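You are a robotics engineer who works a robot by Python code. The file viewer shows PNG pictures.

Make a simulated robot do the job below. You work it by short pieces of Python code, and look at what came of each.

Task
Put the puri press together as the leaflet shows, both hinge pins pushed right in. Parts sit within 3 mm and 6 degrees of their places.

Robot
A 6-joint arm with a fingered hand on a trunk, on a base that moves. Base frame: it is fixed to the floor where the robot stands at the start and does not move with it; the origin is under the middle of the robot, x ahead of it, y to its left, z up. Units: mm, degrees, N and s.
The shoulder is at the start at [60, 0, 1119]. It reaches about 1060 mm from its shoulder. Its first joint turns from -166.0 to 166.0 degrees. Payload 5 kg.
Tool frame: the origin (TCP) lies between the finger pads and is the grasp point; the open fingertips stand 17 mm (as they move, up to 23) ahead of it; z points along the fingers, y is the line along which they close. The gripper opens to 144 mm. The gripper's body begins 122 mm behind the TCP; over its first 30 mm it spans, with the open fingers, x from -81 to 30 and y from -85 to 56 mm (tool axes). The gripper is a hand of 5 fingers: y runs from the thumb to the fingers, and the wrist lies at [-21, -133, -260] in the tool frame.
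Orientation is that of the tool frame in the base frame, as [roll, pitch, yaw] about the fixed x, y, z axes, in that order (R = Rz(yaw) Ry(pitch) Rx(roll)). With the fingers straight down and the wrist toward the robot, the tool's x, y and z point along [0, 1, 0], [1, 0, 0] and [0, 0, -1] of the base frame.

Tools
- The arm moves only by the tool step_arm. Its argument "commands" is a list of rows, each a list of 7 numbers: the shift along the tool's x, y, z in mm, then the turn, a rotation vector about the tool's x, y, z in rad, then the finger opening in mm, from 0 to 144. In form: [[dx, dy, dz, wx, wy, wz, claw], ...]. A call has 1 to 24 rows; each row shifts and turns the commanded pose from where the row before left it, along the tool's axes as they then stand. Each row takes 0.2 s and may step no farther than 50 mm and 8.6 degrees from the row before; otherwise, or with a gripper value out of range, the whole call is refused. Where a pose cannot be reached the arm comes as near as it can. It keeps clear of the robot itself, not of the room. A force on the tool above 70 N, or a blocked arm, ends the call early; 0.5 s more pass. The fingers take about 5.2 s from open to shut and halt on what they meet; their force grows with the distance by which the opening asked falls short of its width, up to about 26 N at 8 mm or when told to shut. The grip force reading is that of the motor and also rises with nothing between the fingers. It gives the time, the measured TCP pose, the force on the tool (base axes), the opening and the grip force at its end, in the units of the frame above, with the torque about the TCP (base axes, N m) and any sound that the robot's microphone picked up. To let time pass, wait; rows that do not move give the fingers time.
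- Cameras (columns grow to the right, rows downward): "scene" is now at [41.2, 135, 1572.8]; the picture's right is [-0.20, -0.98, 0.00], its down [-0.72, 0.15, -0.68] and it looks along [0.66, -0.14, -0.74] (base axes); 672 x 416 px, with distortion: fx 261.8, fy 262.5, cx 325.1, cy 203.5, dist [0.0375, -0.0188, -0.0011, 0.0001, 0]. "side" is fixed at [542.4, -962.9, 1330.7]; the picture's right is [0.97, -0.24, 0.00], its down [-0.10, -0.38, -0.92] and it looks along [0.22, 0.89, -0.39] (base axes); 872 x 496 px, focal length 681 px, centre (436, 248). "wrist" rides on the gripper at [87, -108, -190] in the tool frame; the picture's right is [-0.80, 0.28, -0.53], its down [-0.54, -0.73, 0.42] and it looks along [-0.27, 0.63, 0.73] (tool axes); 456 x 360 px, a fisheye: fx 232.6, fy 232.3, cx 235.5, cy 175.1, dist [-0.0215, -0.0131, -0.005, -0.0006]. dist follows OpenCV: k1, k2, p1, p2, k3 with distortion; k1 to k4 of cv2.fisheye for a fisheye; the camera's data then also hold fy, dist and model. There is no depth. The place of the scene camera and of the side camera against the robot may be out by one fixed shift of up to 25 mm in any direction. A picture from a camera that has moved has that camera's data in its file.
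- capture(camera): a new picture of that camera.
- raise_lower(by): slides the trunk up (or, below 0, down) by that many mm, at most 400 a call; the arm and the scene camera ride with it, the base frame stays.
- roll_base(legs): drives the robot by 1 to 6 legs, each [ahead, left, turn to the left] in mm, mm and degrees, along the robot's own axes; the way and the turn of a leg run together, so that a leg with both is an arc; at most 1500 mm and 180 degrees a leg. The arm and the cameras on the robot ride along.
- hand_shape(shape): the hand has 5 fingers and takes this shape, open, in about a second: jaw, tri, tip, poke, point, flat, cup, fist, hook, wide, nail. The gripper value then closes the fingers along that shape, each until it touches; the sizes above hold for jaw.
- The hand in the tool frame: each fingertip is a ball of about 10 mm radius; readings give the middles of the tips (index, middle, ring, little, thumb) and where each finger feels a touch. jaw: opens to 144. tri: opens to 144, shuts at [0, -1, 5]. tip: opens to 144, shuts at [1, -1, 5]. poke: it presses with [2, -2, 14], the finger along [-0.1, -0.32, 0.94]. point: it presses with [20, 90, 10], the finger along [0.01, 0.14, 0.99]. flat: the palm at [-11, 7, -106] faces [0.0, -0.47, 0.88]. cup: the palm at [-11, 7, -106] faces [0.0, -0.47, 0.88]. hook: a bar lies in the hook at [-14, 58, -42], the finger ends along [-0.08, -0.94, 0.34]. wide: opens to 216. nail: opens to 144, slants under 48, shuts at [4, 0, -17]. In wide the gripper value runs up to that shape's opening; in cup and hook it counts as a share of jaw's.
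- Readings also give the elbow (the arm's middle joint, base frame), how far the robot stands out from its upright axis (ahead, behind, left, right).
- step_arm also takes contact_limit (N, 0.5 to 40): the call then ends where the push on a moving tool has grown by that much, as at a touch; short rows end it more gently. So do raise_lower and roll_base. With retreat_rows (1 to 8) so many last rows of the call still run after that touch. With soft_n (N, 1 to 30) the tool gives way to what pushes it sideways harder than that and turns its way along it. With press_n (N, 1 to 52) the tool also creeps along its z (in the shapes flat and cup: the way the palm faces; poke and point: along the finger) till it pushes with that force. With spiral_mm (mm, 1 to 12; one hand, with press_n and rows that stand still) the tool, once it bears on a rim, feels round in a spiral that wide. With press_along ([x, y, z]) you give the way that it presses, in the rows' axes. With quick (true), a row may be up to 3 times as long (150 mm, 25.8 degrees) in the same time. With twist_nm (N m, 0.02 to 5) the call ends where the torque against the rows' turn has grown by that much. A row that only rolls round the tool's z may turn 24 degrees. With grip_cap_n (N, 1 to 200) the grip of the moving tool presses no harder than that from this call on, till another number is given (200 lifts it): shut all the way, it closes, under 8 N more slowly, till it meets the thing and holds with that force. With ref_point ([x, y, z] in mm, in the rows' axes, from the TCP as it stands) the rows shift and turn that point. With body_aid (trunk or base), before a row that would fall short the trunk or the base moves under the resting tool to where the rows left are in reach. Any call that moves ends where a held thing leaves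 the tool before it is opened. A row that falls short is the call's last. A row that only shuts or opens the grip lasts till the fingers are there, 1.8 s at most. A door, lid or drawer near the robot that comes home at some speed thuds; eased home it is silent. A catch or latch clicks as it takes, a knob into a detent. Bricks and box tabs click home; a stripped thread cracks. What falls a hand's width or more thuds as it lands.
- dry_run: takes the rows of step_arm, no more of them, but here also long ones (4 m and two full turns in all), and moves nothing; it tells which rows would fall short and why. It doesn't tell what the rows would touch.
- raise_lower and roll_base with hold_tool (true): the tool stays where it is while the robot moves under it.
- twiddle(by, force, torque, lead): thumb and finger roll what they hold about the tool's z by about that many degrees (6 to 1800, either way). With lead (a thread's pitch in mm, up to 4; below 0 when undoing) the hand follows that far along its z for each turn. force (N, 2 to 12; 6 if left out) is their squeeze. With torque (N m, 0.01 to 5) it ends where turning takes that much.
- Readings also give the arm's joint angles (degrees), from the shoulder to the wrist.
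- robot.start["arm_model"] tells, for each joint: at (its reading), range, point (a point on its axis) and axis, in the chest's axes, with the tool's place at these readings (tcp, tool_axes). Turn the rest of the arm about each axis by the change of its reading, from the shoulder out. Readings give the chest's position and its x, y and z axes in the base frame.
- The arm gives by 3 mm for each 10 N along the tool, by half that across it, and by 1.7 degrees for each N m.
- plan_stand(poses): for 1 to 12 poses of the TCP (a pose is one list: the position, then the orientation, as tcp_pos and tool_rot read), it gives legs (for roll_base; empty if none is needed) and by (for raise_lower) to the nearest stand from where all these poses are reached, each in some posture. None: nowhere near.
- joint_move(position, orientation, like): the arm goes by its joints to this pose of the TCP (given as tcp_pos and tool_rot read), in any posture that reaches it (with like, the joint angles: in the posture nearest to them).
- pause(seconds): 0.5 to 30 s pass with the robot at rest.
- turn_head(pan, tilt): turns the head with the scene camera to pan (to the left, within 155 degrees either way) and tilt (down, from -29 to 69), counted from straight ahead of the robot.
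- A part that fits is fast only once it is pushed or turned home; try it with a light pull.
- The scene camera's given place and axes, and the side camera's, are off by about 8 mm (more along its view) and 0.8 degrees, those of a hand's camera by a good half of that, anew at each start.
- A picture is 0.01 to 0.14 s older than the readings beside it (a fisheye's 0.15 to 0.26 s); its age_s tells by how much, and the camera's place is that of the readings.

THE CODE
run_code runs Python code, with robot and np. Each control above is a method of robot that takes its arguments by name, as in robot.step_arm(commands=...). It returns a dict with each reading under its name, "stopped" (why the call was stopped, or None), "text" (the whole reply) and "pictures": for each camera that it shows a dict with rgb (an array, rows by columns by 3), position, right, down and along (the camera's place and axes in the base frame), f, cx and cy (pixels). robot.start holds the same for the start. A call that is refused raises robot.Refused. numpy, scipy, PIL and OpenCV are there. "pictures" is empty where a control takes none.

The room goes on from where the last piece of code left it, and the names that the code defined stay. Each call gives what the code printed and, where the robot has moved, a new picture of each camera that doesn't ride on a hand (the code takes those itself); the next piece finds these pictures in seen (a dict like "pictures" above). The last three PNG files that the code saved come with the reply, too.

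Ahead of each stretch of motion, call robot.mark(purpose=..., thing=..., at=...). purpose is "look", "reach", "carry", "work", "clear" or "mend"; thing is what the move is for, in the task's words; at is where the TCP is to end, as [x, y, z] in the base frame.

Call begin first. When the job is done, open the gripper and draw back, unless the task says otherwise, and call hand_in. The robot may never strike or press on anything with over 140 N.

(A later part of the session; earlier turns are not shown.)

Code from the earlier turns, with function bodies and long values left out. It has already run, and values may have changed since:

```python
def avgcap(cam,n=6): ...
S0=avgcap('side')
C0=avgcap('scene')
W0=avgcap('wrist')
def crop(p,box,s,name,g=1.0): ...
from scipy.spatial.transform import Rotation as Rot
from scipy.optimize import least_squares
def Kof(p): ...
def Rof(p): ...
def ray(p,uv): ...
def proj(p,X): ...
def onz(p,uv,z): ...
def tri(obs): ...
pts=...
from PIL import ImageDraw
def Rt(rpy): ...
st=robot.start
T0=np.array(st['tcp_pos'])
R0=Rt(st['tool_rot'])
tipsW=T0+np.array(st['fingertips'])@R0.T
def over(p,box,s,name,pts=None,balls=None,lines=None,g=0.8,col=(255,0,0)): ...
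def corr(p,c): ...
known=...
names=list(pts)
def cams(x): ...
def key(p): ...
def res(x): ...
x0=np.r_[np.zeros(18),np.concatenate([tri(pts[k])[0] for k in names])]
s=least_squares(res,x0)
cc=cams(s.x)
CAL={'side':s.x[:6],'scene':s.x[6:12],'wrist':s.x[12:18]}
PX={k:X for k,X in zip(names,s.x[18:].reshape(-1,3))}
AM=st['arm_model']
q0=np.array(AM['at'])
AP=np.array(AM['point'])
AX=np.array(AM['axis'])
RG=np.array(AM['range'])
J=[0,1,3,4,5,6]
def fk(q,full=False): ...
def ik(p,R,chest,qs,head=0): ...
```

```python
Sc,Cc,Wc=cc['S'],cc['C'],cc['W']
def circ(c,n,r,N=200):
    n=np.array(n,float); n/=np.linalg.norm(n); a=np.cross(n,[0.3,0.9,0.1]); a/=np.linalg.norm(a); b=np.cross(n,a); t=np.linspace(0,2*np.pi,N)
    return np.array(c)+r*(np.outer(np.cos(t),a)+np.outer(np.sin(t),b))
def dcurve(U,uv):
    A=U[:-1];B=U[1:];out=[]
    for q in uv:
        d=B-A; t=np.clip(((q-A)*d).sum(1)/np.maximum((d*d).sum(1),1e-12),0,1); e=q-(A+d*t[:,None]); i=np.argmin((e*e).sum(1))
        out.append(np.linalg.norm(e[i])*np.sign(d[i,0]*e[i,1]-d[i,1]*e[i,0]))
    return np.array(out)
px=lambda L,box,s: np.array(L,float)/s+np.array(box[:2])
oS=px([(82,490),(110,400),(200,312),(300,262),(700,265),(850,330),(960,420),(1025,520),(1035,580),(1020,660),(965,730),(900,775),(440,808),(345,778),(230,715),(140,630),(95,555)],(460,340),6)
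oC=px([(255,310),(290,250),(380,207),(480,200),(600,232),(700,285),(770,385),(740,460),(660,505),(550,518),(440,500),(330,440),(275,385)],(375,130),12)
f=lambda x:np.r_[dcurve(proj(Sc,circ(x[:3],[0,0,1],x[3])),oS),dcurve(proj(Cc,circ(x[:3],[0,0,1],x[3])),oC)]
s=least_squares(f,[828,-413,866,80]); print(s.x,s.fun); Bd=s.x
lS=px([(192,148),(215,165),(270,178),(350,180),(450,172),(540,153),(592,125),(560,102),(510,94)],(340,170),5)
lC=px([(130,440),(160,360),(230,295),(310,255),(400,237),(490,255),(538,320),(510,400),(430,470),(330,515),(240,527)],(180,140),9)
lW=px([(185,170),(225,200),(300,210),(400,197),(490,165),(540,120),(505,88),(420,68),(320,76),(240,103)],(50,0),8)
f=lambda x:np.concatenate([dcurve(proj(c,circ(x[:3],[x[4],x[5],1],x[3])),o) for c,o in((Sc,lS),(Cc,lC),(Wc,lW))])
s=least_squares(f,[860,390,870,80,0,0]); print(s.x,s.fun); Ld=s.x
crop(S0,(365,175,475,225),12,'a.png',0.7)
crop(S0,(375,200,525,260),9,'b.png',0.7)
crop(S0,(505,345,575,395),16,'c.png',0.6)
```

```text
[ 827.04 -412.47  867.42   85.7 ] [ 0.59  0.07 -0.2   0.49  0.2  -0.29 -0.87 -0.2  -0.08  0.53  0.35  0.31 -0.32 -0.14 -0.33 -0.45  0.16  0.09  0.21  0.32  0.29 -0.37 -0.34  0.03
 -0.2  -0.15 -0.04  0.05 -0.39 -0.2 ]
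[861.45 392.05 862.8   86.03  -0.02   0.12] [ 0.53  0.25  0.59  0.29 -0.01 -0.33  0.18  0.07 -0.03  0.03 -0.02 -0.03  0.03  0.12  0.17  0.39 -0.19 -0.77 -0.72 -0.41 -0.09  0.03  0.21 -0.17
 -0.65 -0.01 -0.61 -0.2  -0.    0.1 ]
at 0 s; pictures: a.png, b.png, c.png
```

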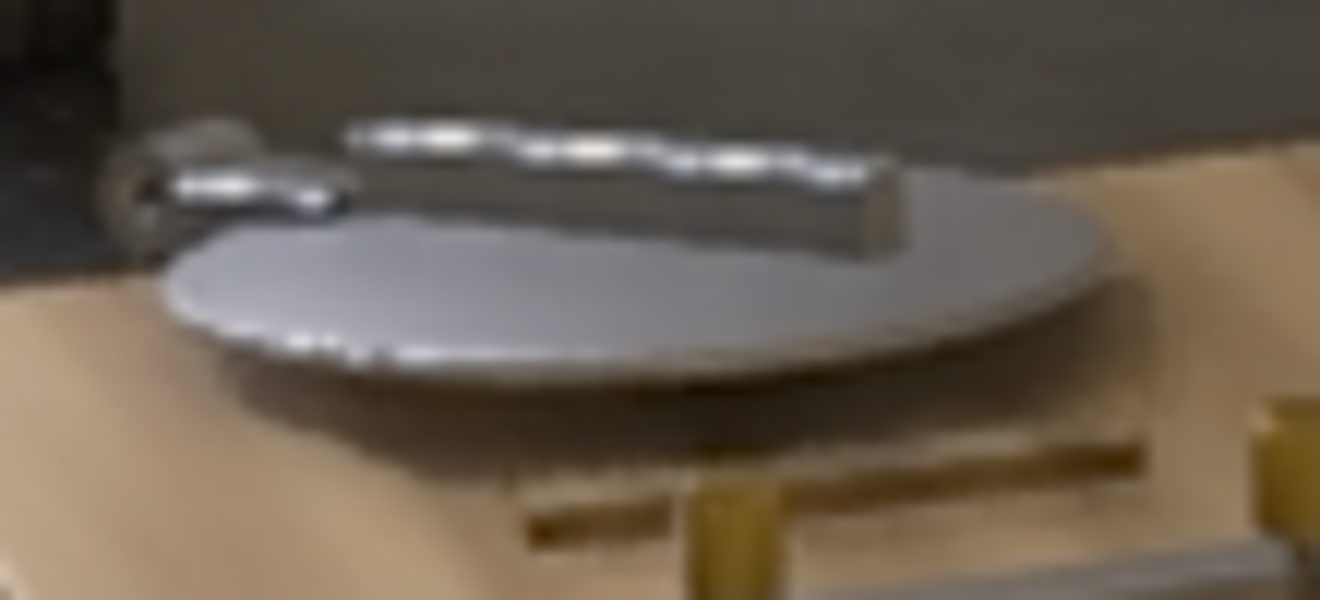

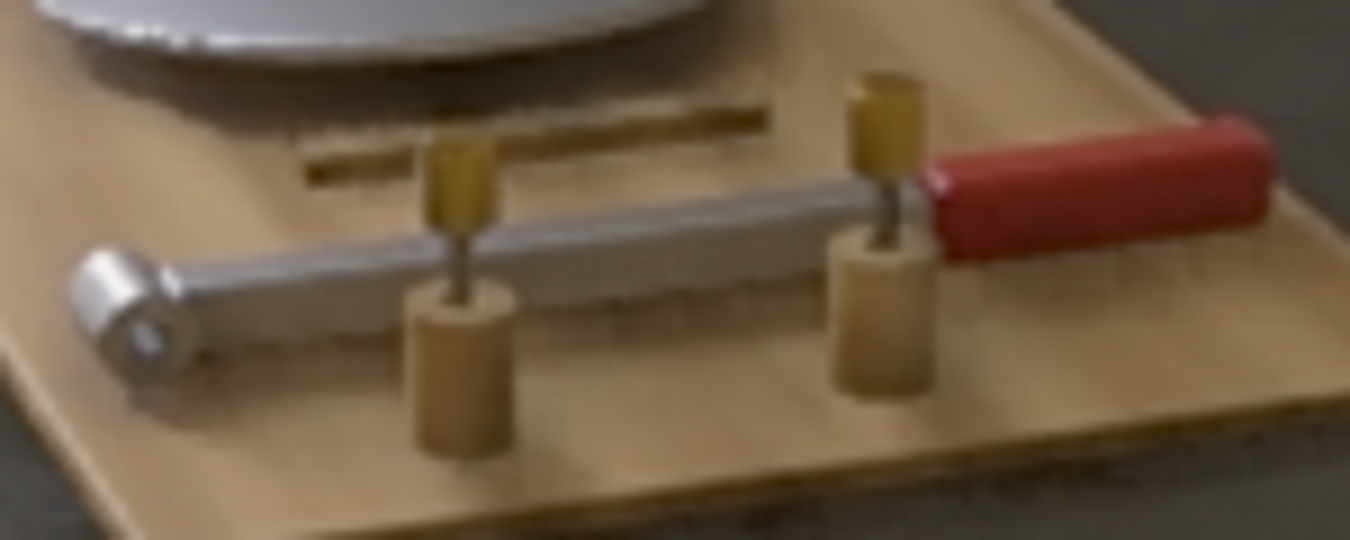

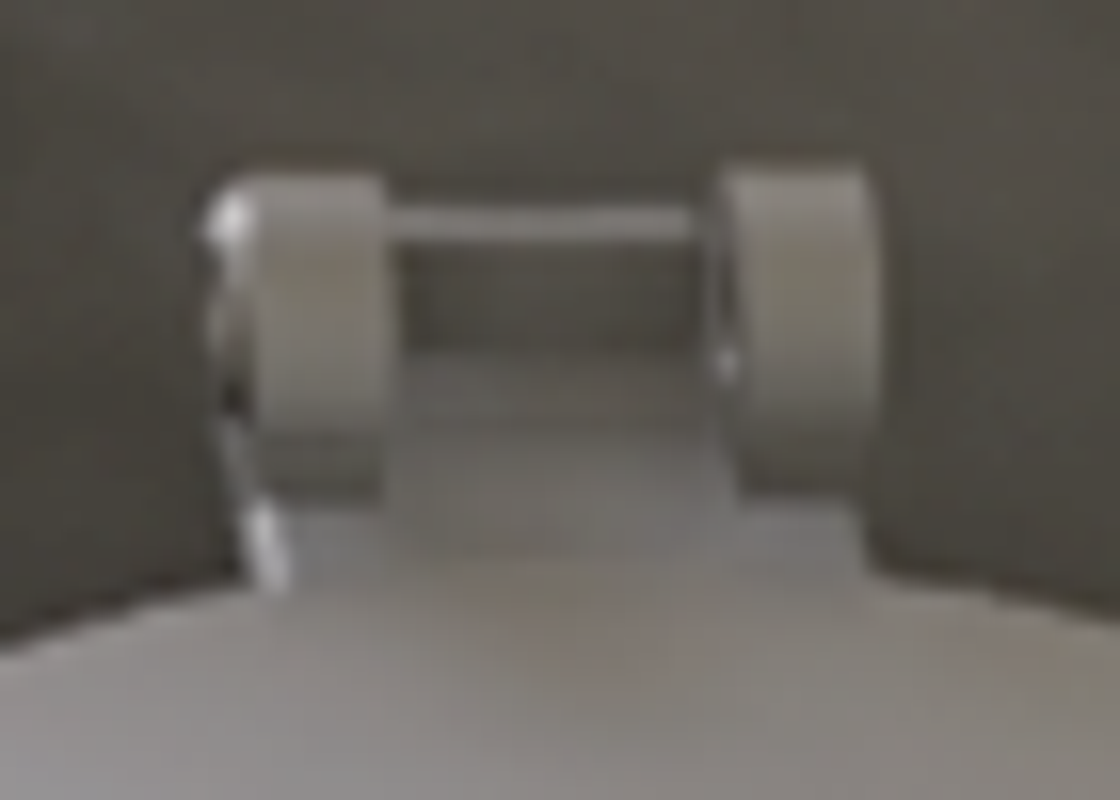

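```python
def basemodel(c,yaw,zl=11,zh=36,L=103,wo=24.5,wi=13.5,rl=11.5,R=85):
    u=np.array([np.cos(np.radians(yaw)),np.sin(np.radians(yaw)),0]); v=np.array([u[1],-u[0],0]); c=np.array(c,float); Z=np.array([0,0,1.])
    Ls=[circ(c,Z,R)]
    for s_,z in((1,zl),(-1,zh)):
        for w in(-wo,-wi,wi,wo): Ls.append(circ(c+s_*L*u+w*v+z*Z,v,rl,40))
    return Ls
lowc=onz(Sc,(505+548/16,345+300/16),878.4); print(lowc, np.degrees(np.arctan2(*(lowc-Bd[:3])[[1,0]])),np.linalg.norm((lowc-Bd[:3])[:2]))
for z in (898,903,908):
    hc=onz(Sc,(460+668/6,340+755/6),z); print(hc,np.degrees(np.arctan2(*(Bd[:3]-hc)[[1,0]])),np.linalg.norm((hc-Bd[:3])[:2]))
over(Sc,(460,340,650,496),6,'a.png',lines=basemodel(Bd[:3],73),g=0.6)
crop(C0,(240,170,560,416),4,'b.png',0.8)
crop(W0,(0,40,290,360),4,'c.png',0.7)
```

```text
[ 852.41 -311.94  878.4 ] 75.83796066825148 103.67417423462791
[ 802.2  -511.46  898.  ] 75.91078235704707 102.06151586038919
[ 799.42 -516.67  903.  ] 75.1547432188019 107.80464683862265
[ 796.65 -521.89  908.  ] 74.47528820329637 113.56464822483059
at 0 s; pictures: a.png, b.png, c.png
```

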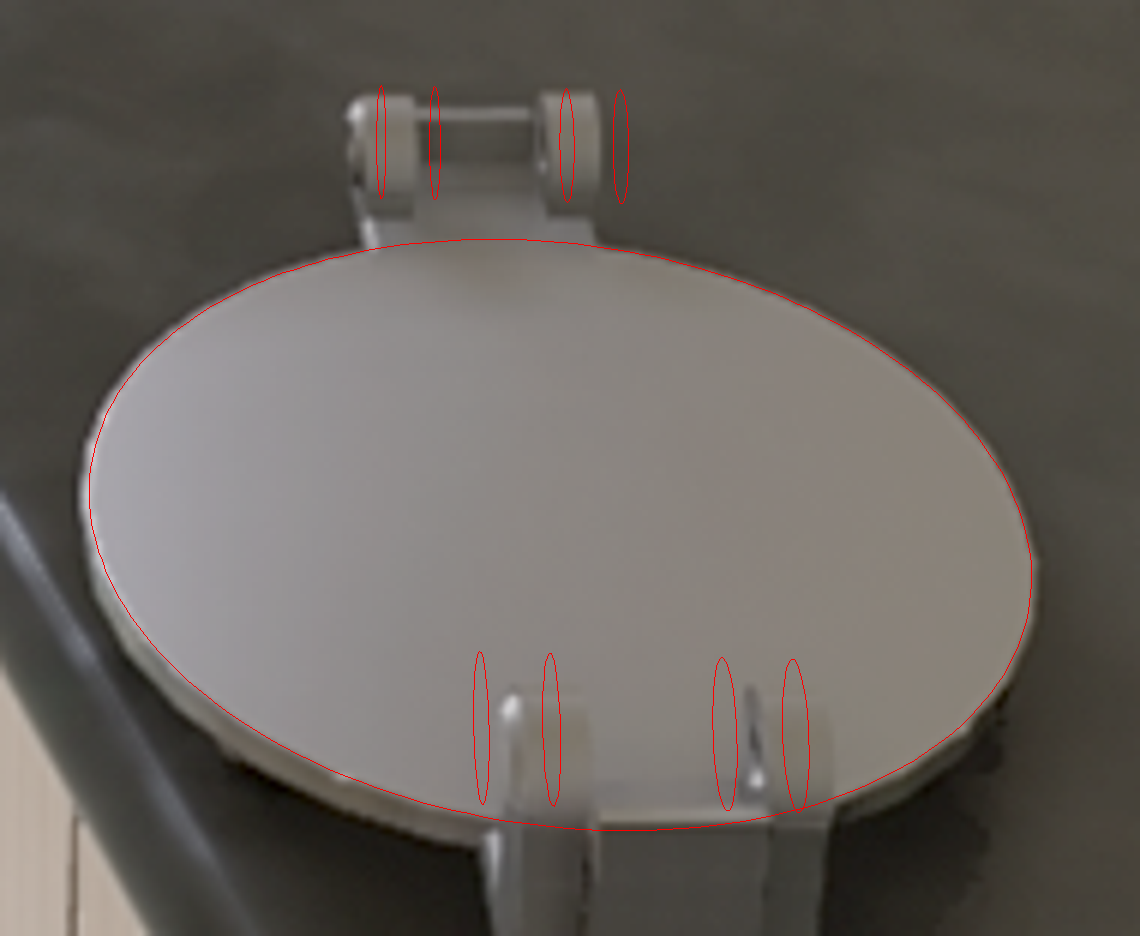

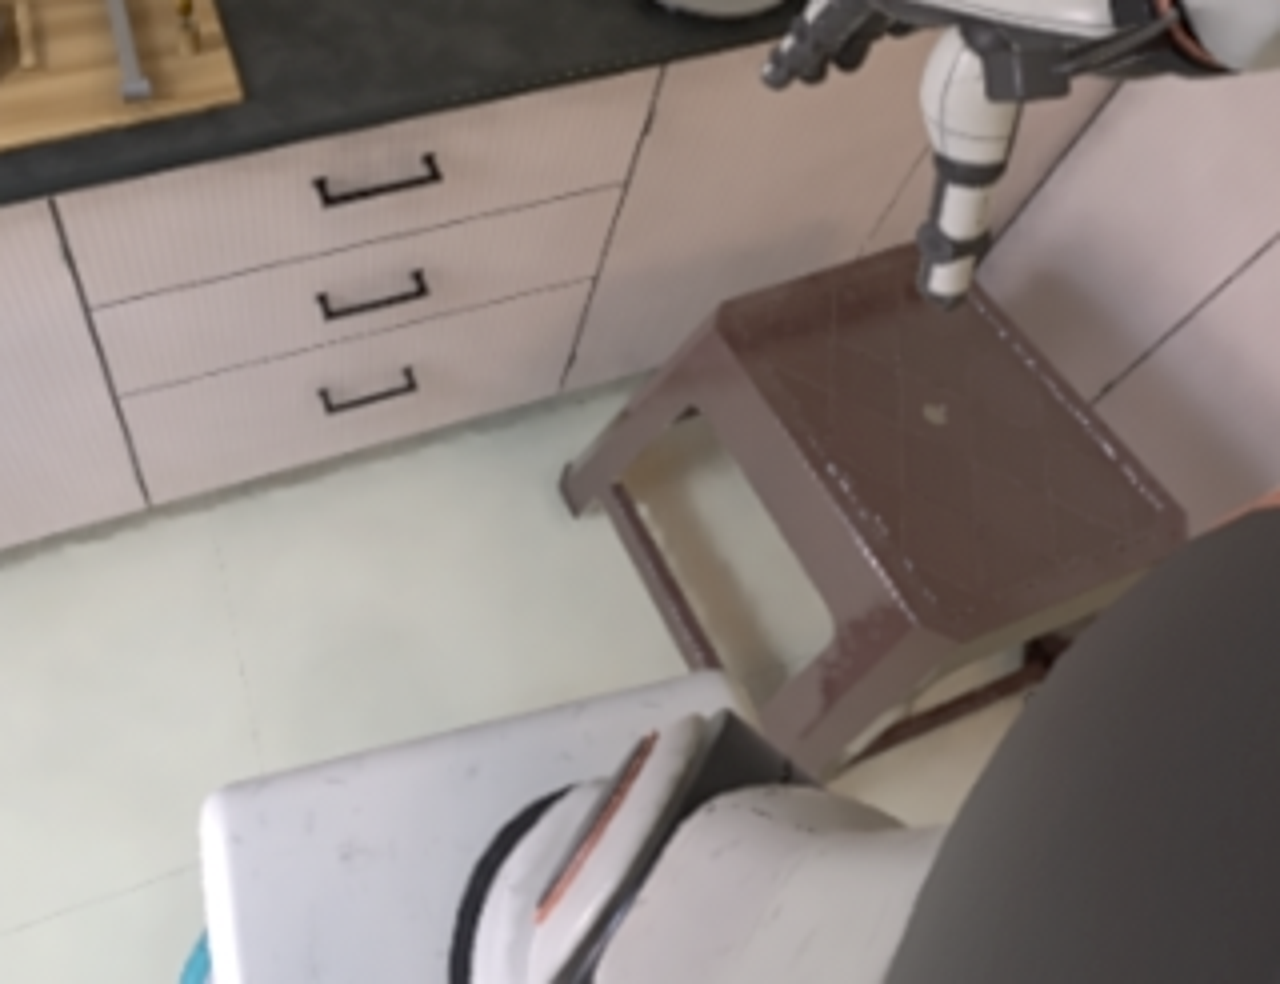

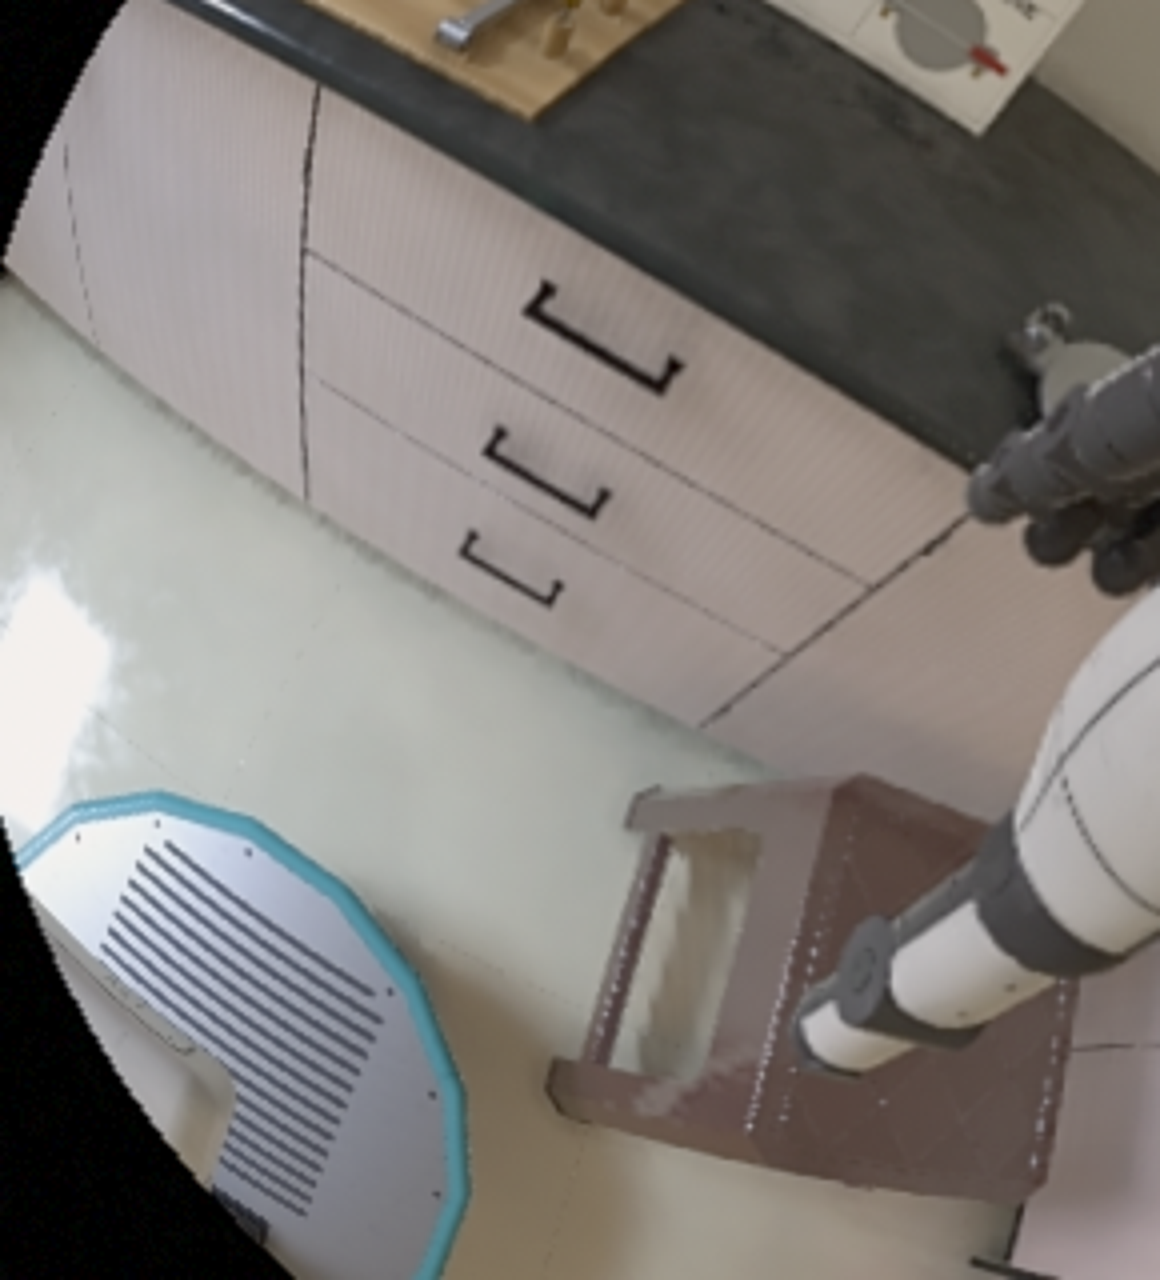

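```python
pc=lambda x,y:(240+x/4,170+y/4); pw=lambda x,y:(x/4,40+y/4)
for n,a,b in [('h1L',(325,202),(530,312)),('h1R',(437,174),(665,390)),('h3L',(330,409),(462,550)),('h3R',(414,385),(553,603)),('cabL',(148,505),(308,503)),('cabR',(562,387),(703,724)),('topL',(51,200),(319,86)),('foot',(575,515),(626,826)),('bar',(614,487),(660,836)),('top',(720,305),(845,780))]:
    print(n,tri([(Cc,pc(*a)),(Wc,pw(*b))]))
print(onz(Wc,[pw(626,826),pw(635,795),pw(552,1062),pw(546,1095)],0))
print(onz(Wc,[pw(160,792),pw(350,880),pw(465,1080),pw(470,1200)],200))
print('edge',onz(Cc,[pc(0,210),pc(400,125),pc(770,42)],835))
Z=np.array([0,0,1.]); YAW=75.8
def uv_(yaw): u=np.array([np.cos(np.radians(yaw)),np.sin(np.radians(yaw)),0]); return u,np.array([u[1],-u[0],0])
u,v=uv_(YAW); LOW=np.array([852.4,-311.9,878.4]); HIGH=np.array([801.6,-512.8,899.2])
def Rins(a,phi,u=u,v=v):
    a=np.radians(a); d=-v; z=np.cos(a)*d-np.sin(a)*Z; x=np.sin(a)*d+np.cos(a)*Z; R=np.array([x,np.cross(z,x),z]).T
    return Rot.from_rotvec(np.radians(phi)*d).as_matrix()@R
def Rpick(a,az):
    a=np.radians(a); h=uv_(az)[0]; z=-np.cos(a)*Z+np.sin(a)*h; x=-np.sin(a)*Z-np.cos(a)*h; return np.array([x,np.cross(z,x),z]).T
def Rdown(yawx):
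    x=uv_(yawx)[0]; return np.array([x,np.cross(-Z,x),-Z]).T
WR=np.array([-21,-133,-260.])
def allik(p,R,chest,head):
    out=[]
    for q4,q5,q6 in[(20,60,-90),(-90,100,0),(90,100,90),(0,-80,0),(100,-80,-100),(-100,-80,100),(-100,80,-120),(120,-100,120)]:
        q,e=ik(p,R,chest,[10,30,0,70,q4,q5,q6],head)
        if e<1 and not any(np.abs(q-o).max()<2 for o in out): out.append(q)
    return out
poses={'lid':([855,398,872],Rdown(131)),'lidplace':([830,-402,885],Rdown(76)),'lever':([880,195,866],Rdown(4.7)),'levplace':([830,-400,903],Rdown(76))}
for a in(60,70):
    for az in(30,60,90): poses[f'pick{a}_{az}']=(PX['pin1'],Rpick(a,az))
    poses[f'low{a}']=(LOW+85*v,Rins(a,25)); poses[f'high{a}']=(HIGH+85*v,Rins(a,40))
for k,(p,R) in poses.items():
    w=p+R@WR; print(k,w.round(),round(np.linalg.norm(w-[355+52,-20-30,1119])),[o[J].round().tolist() for o in allik(p,R,np.array([355,-20,1119]),-30)])
```

```text
h1L (array([701.58,  19.  , 726.5 ]), [array([0. , 0.1]), array([ 0.1, -0.2])])
h1R (array([ 716.62, -101.88,  722.9 ]), [array([0. , 0.2]), array([ 0.2, -0.2])])
h3L (array([694.82,  19.77, 304.59]), [array([-0. , -0.1]), array([-0. ,  0.1])])
h3R (array([ 716.17, -100.02,  282.11]), [array([0.1, 0.2]), array([ 0.1, -0.2])])
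cabL (array([709.34, 282.27,  89.22]), [array([0.1, 0.3]), array([ 0.1, -0.4])])
cabR (array([ 759.91, -351.7 ,  107.43]), [array([-0. , -0.1]), array([-0. ,  0.1])])
topL (array([706.45, 276.2 , 793.82]), [array([-0.1, -0.6]), array([-0.4,  0.5])])
foot (array([ 607.64, -335.81,   -3.08]), [array([0.1, 0.1]), array([-0. , -0.1])])
bar (array([ 581.13, -358.44,  144.43]), [array([0.2, 0.2]), array([-0. , -0.3])])
top (array([ 602.71, -412.34,  550.11]), [array([0.6, 0.6]), array([ 0., -1.])])
[[ 606.33 -335.65    0.  ]
 [ 653.7  -327.39    0.  ]
 [ 250.75 -380.48    0.  ]
 [ 202.95 -390.71    0.  ]]
[[ 262.69  190.67  200.  ]
 [ 321.07  -55.66  200.  ]
 [ 184.85 -264.95  200.  ]
 [  47.59 -321.06  200.  ]]
edge [[ 666.6   311.7   835.  ]
 [ 693.23  -52.1   835.  ]
 [ 726.89 -439.6   835.  ]]
lid [ 768.  295. 1132.] 500 [[-74.0, 28.0, 111.0, -21.0, 5.0, 20.0], [-74.0, 28.0, 111.0, 161.0, -5.0, -157.0]]
lidplace [ 696. -390. 1145.] 447 [[20.0, 20.0, 121.0, 64.0, 25.0, -105.0], [20.0, 20.0, 121.0, -103.0, -25.0, 88.0]]
lever [ 848.  326. 1126.] 580 [[-70.0, 38.0, 94.0, -56.0, 88.0, 116.0]]
levplace [ 696. -388. 1163.] 447 [[20.0, 18.0, 121.0, 59.0, 26.0, -100.0], [20.0, 18.0, 121.0, -108.0, -26.0, 94.0]]
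pick60_30 [ 696.  -94. 1058.] 299 [[-21.0, 18.0, 147.0, 72.0, 76.0, 104.0], [-21.0, 18.0, 147.0, -65.0, -76.0, -33.0]]
pick60_60 [ 824. -124. 1058.] 428 [[-20.0, 29.0, 125.0, 33.0, 93.0, 106.0], [-20.0, 29.0, 125.0, -91.0, -93.0, -18.0]]
pick60_90 [ 949.  -86. 1058.] 547 [[-26.0, 41.0, 101.0, 2.0, 116.0, 96.0], [-26.0, 41.0, 101.0, -101.0, -116.0, -7.0]]
low60 [1071. -398. 1129.] 750 [[-2.0, 70.0, 37.0, -35.0, 125.0, -132.0], [-2.0, 70.0, 37.0, -127.0, -125.0, 136.0]]
high60 [1037. -535. 1149.] 795 []
pick70_30 [ 677. -105. 1018.] 293 []
pick70_60 [ 812. -144. 1018.] 428 [[-17.0, 35.0, 124.0, 34.0, 99.0, 91.0], [-17.0, 35.0, 124.0, -85.0, -99.0, -28.0]]
pick70_90 [ 949. -109. 1018.] 554 [[-24.0, 46.0, 100.0, 1.0, 123.0, 84.0], [-24.0, 46.0, 100.0, -94.0, -123.0, -11.0]]
low70 [1035. -379. 1150.] 710 [[-2.0, 57.0, 57.0, -23.0, 103.0, -127.0], [-2.0, 57.0, 57.0, -139.0, -103.0, 117.0]]
high70 [1002. -511. 1166.] 754 [[8.0, 69.0, 33.0, -44.0, 113.0, -137.0], [8.0, 69.0, 33.0, -150.0, -113.0, 116.0]]
at 0 s; pictures: none, as the robot has not moved
```

```python
print(tri([(Cc,pc(212,798)),(Sc,(40,233))]))
print(onz(Cc,[pc(205,800),pc(722,672)],945))
crop(S0,(0,180,160,420),4,'a.png',0.8)
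# counter edge from side camera and scene camera (plane intersection)
def plane(p,a,b): n=np.cross(ray(p,a),ray(p,b)); n/=np.linalg.norm(n); return n,n@p['position']
crop(S0,(270,110,510,496),3,'b.png',0.7)
n1,d1=plane(Cc,pc(0,210),pc(770,42)); n2,d2=plane(Sc,(285,135),(484,496))
for y in(300,0,-400): print(np.linalg.solve([n1,n2,[0,1,0]],[d1,d2,y]))
def rpy(R): return Rot.from_matrix(R).as_euler('xyz',degrees=True).tolist()
print(robot.plan_stand(poses=[list(map(float,p))+rpy(R) for k,(p,R) in poses.items() if k in('lid','lidplace','lever','pick70_60','low70','high70')]))
```

```text
(array([180.06, 177.51, 933.26]), [array([-0.6, -1.3]), array([-1.7,  0.7])])
[[175.1  179.17 945.  ]
 [177.94 -97.65 945.  ]]
[682.78 300.   817.37]
[703.36   0.   821.41]
[ 730.81 -400.    826.79]
{'stopped': None, 'text': 'legs: None\nby: None', 'legs': None, 'by': None, 'pictures': {}}
at 0 s; pictures: scene, side, a.png, b.png
```

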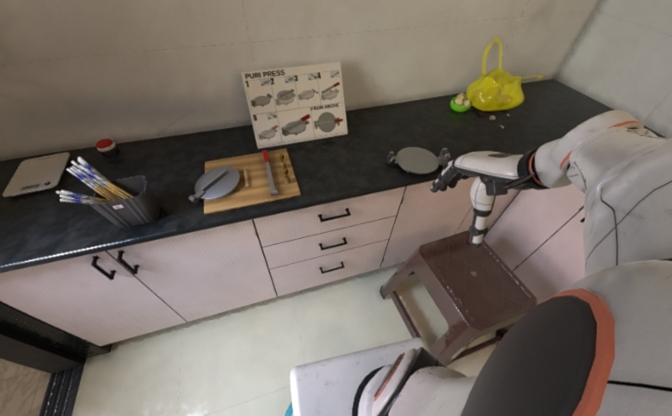

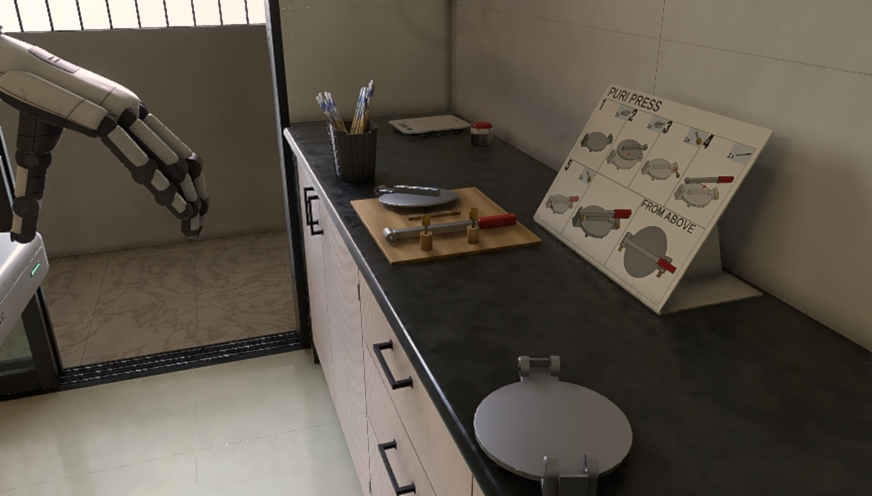

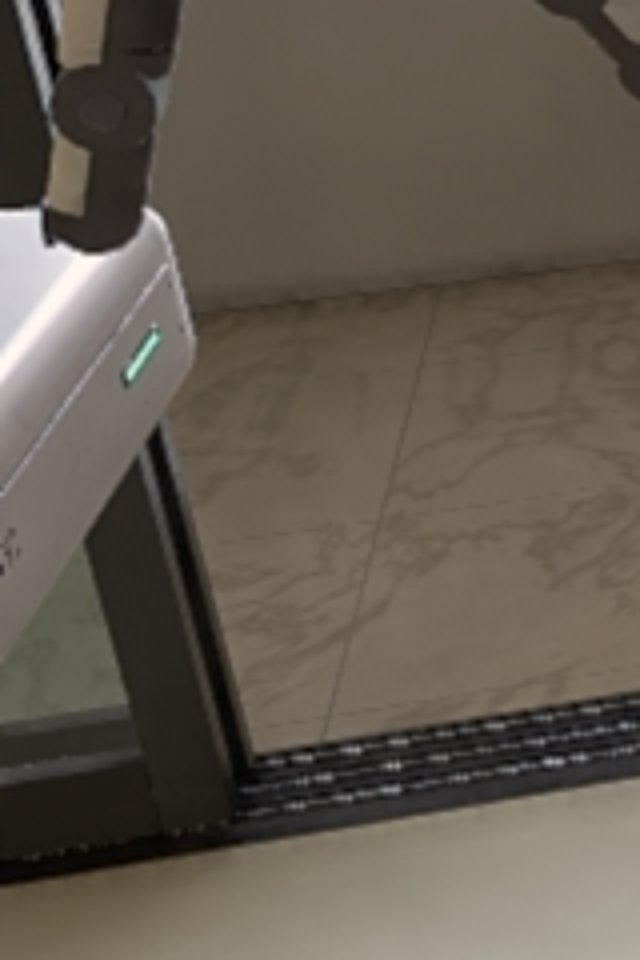

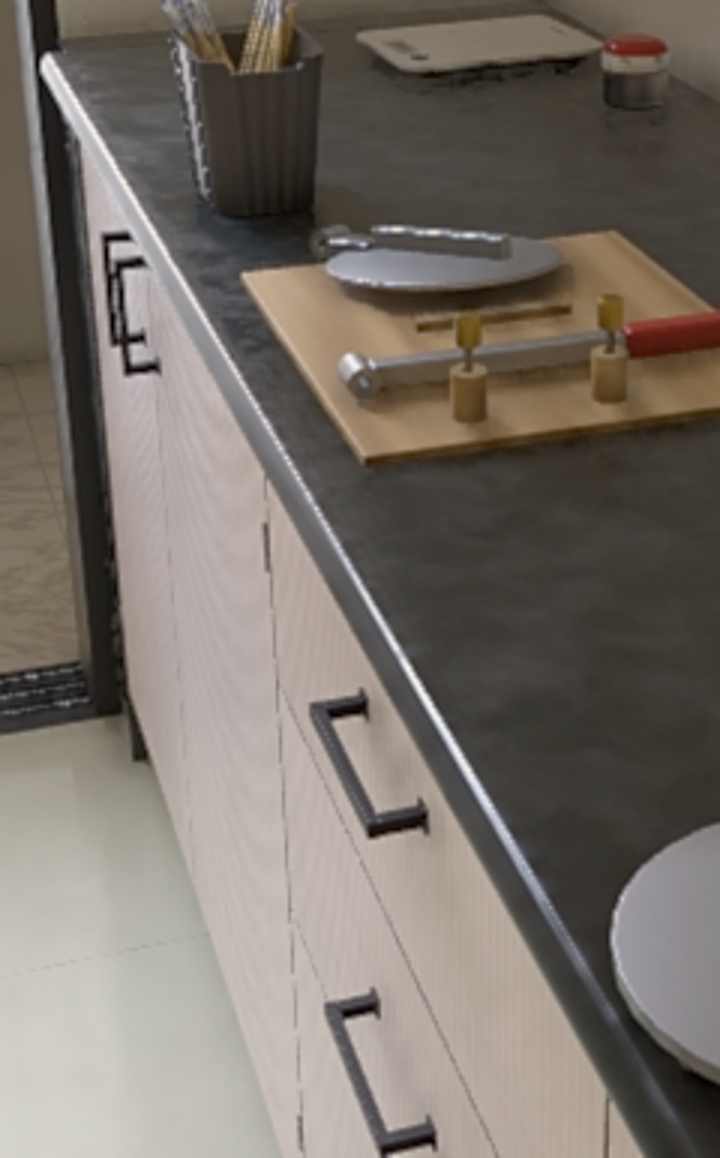

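```python
pl=lambda ks:robot.plan_stand(poses=[list(map(float,poses[k][0]))+rpy(poses[k][1]) for k in ks])['text'].replace('\n',' ')
for ks in [['lid'],['lidplace'],['lever'],['pick70_60'],['pick60_60'],['low70'],['high70'],['lid','lidplace','lever'],['pick70_60','low70'],['pick70_60','high70'],['lid','lidplace','lever','pick70_60','low70']]:
    print(ks,pl(ks))
```

```text
['lid'] legs: [[150.0, 75.0, 0.0]] by: 0.0
['lidplace'] legs: [[150.0, 0.0, 0.0]] by: 0.0
['lever'] legs: [[225.0, 75.0, 0.0]] by: 0.0
['pick70_60'] legs: [[225.0, 0.0, 0.0]] by: 0.0
['pick60_60'] legs: [[225.0, 0.0, 0.0]] by: 0.0
['low70'] legs: [[375.0, 0.0, 0.0]] by: 0.0
['high70'] legs: None by: None
['lid', 'lidplace', 'lever'] legs: [[225.0, 75.0, 0.0]] by: 0.0
['pick70_60', 'low70'] legs: [[375.0, 0.0, 0.0]] by: 0.0
['pick70_60', 'high70'] legs: None by: None
['lid', 'lidplace', 'lever', 'pick70_60', 'low70'] legs: [[375.0, 0.0, 0.0]] by: 0.0
at 0 s; pictures: scene, side
```

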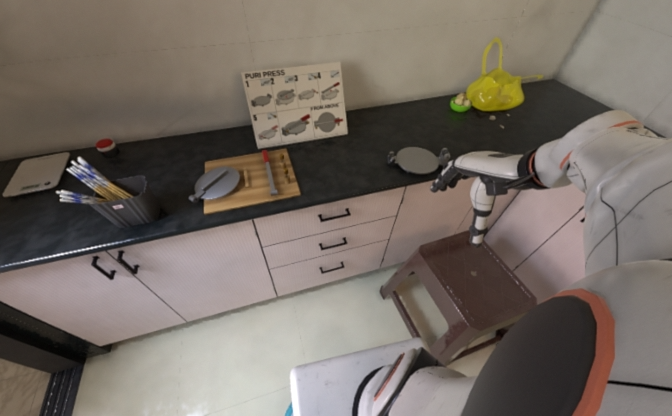

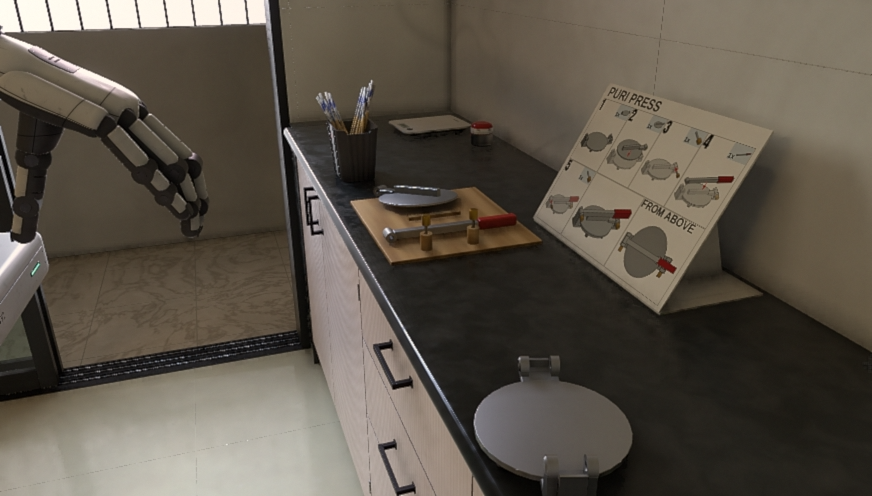

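```python
th=np.radians(-25); V=np.array([[np.sin(th)/th,-(1-np.cos(th))/th],[(1-np.cos(th))/th,np.sin(th)/th]])
leg=np.linalg.solve(V,[370,-25]); print(leg)
robot.mark(purpose='reach',thing='top plate of the puri press',at=[619,-410,1088])
r=robot.roll_base(legs=[[float(leg[0]),float(leg[1]),-25]]); print(r['text'])
robot.mark(purpose='look',thing='parts of the puri press',at=r['tcp_pos'])
r=robot.turn_head(pan=20,tilt=60); print(r['text'])
st1=r
S1=avgcap('side'); C1=avgcap('scene'); W1=avgcap('wrist')
crop(W1,(0,0,456,360),2.5,'a.png',0.8); crop(C1,(0,0,672,416),2,'b.png',0.8)
```

```text
[369.57  56.12]
time: 2.5
tcp_pos: [616.9, -410.2, 1089.1]
tool_rot: [-180.0, 0.1, 64.7]
ft_force: [-0.4, 0.4, -0.3]
moment: [-0.02, -0.01, 0.02]
grip_width: 144.0
grip_force: 0.0
shape: jaw
fingertips: [[8.6, 80.8, 5.4], [-16.3, 81.8, 6.1], [-39.1, 83.3, 0.0], [-60.7, 80.5, -25.2], [-0.5, -82.8, 2.9]]
joint angles: [53.8, -17.3, 0.0, 129.7, 22.9, 59.4, -90.4]
elbow: [414.6, 12.7, 1470.9]
trunk travel left (down, up): [-528.0, 62.0]
robot x, y, heading: [370.8, -26.8, -25.3]
stands out: [493.0, 319.0, 319.0, 331.0]
chest position: [371.2, -26.0, 1118.7]
chest axes: [[0.9038, -0.428, 0.0002], [0.428, 0.9038, 0.0001], [-0.0002, 0.0, 1.0]]
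head pan, tilt: [-11.5, 47.5]
time: 3.9
tcp_pos: [617.4, -410.2, 1089.0]
tool_rot: [-180.0, 0.1, 64.7]
ft_force: [0.4, -0.2, -0.1]
moment: [0.01, 0.03, -0.02]
grip_width: 144.0
grip_force: 0.0
shape: jaw
fingertips: [[8.6, 80.8, 5.4], [-16.3, 81.8, 6.1], [-39.1, 83.3, 0.0], [-60.7, 80.5, -25.2], [-0.5, -82.8, 2.9]]
joint angles: [53.8, -17.3, 0.0, 129.7, 22.9, 59.3, -90.4]
elbow: [414.6, 12.7, 1470.9]
trunk travel left (down, up): [-528.0, 62.0]
robot x, y, heading: [370.9, -26.8, -25.3]
stands out: [494.0, 319.0, 319.0, 331.0]
chest position: [371.5, -26.1, 1118.7]
chest axes: [[0.9039, -0.4277, -0.0001], [0.4277, 0.9039, 0.0001], [0.0001, -0.0001, 1.0]]
head pan, tilt: [20.0, 60.0]
at 4 s; pictures: scene, side, a.png, b.png
```

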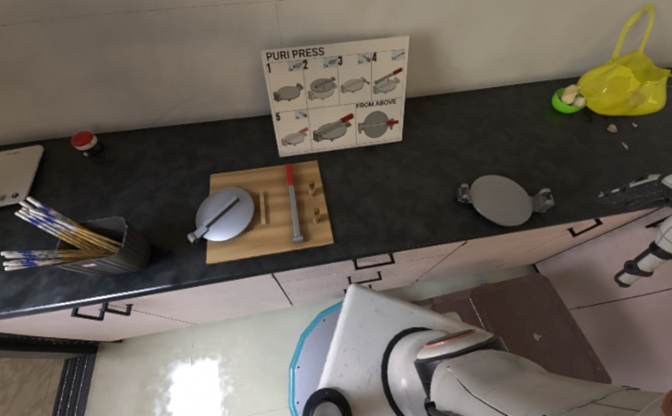

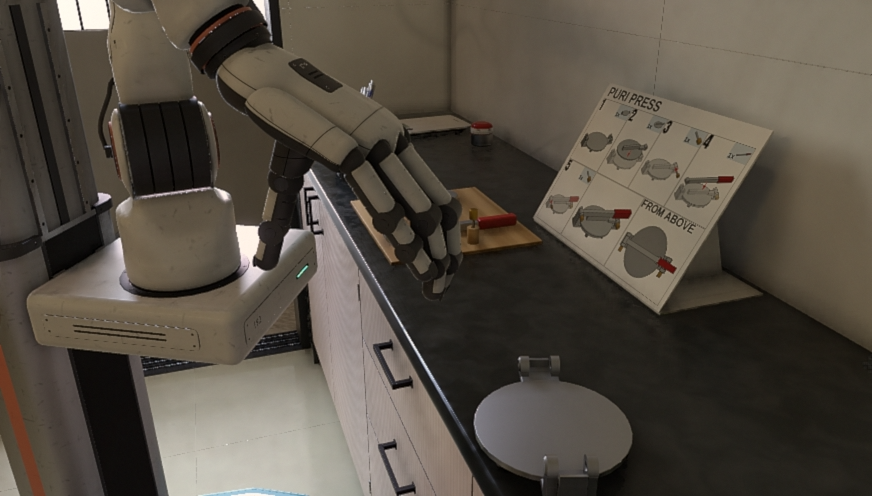

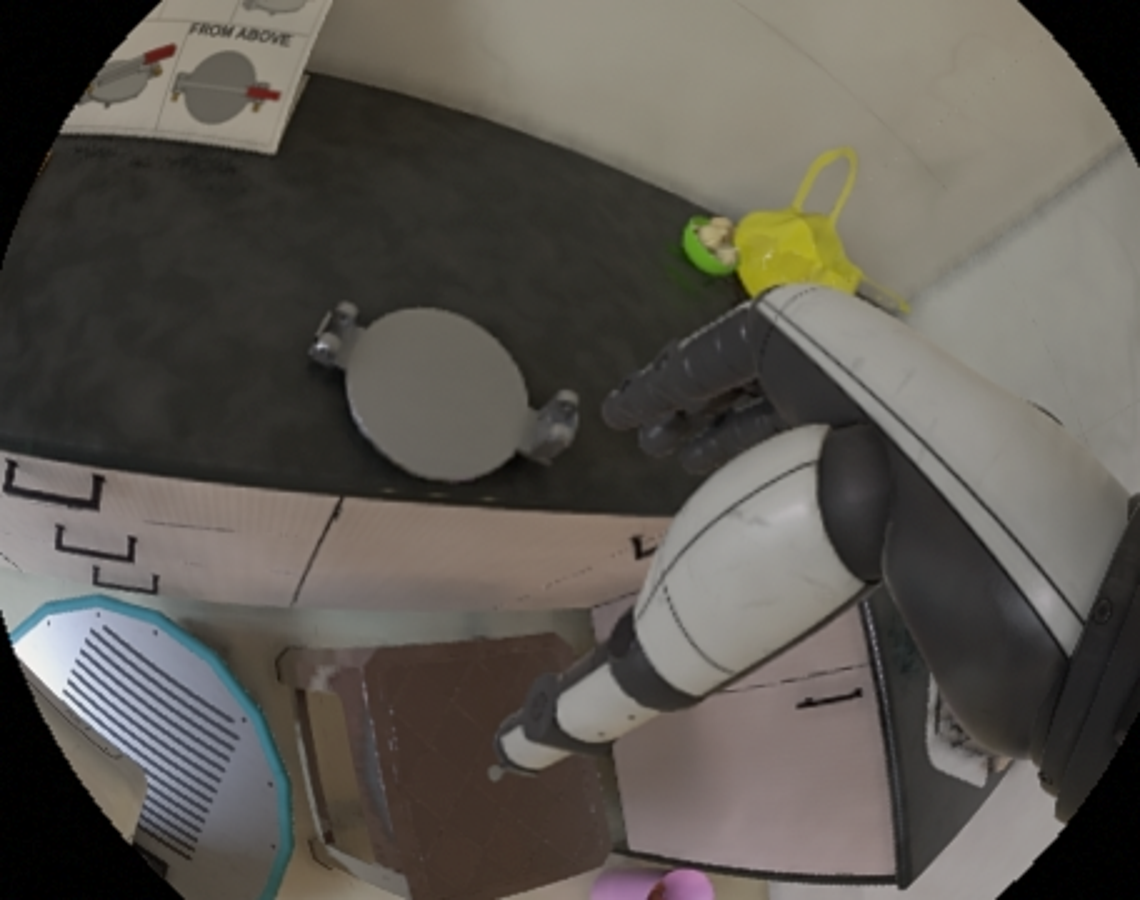

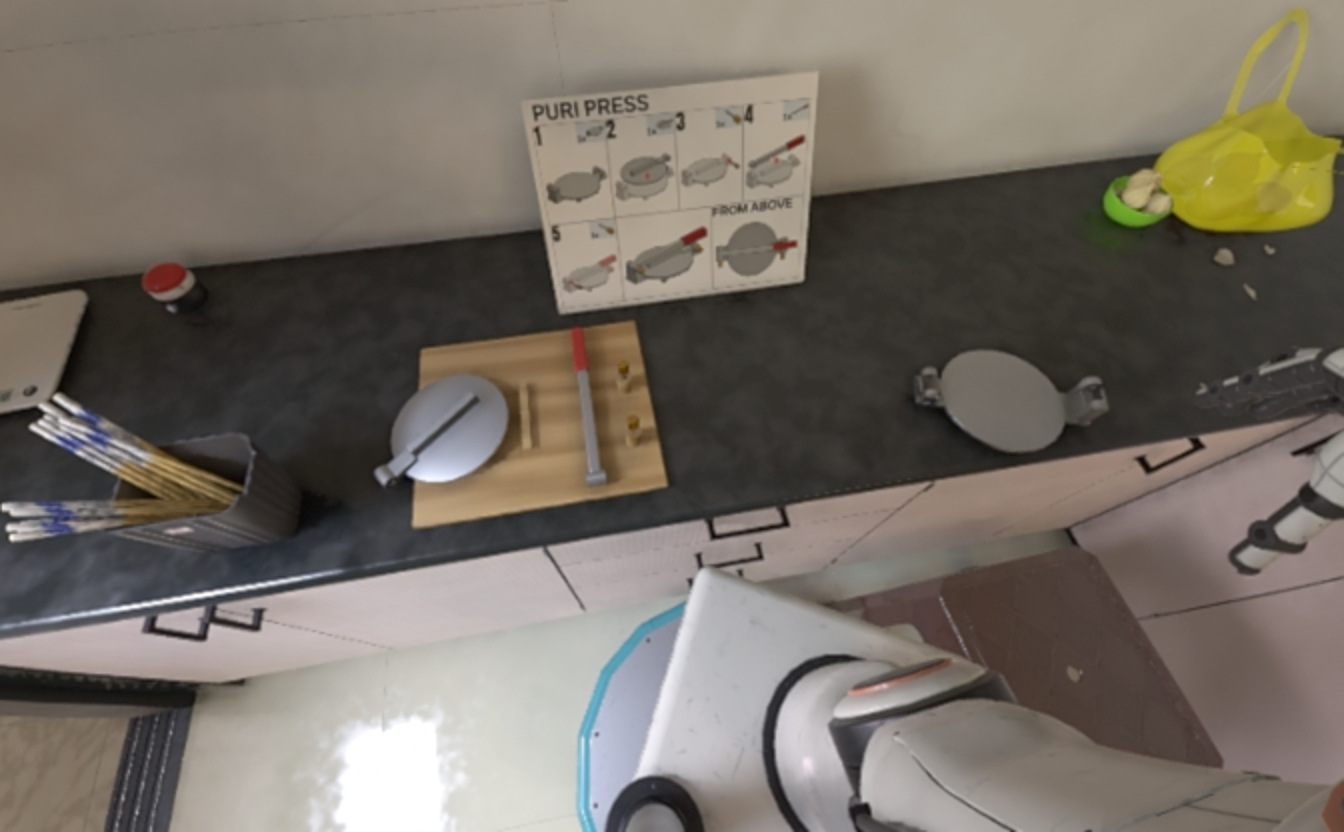

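```python
def C(p,cam): return corr(p,CAL[cam])
T1=np.array(st1['tcp_pos']); R1=Rt(st1['tool_rot']); tips1=T1+np.array(st1['fingertips'])@R1.T
over(C(W1,'wrist'),(115,110,240,200),9,'a.png',lines=basemodel(Bd[:3],75.8,zh=31.8),g=0.7)
over(C(C1,'scene'),(180,150,345,270),8,'b.png',pts=np.array([PX[k] for k in PX]),lines=[circ(Ld[:3],[Ld[4],Ld[5],1],85)])
over(C(S1,'side'),(230,180,490,320),5,'c.png',balls=tips1,g=0.6)
```

```text
at 4 s; pictures: a.png, b.png, c.png
```

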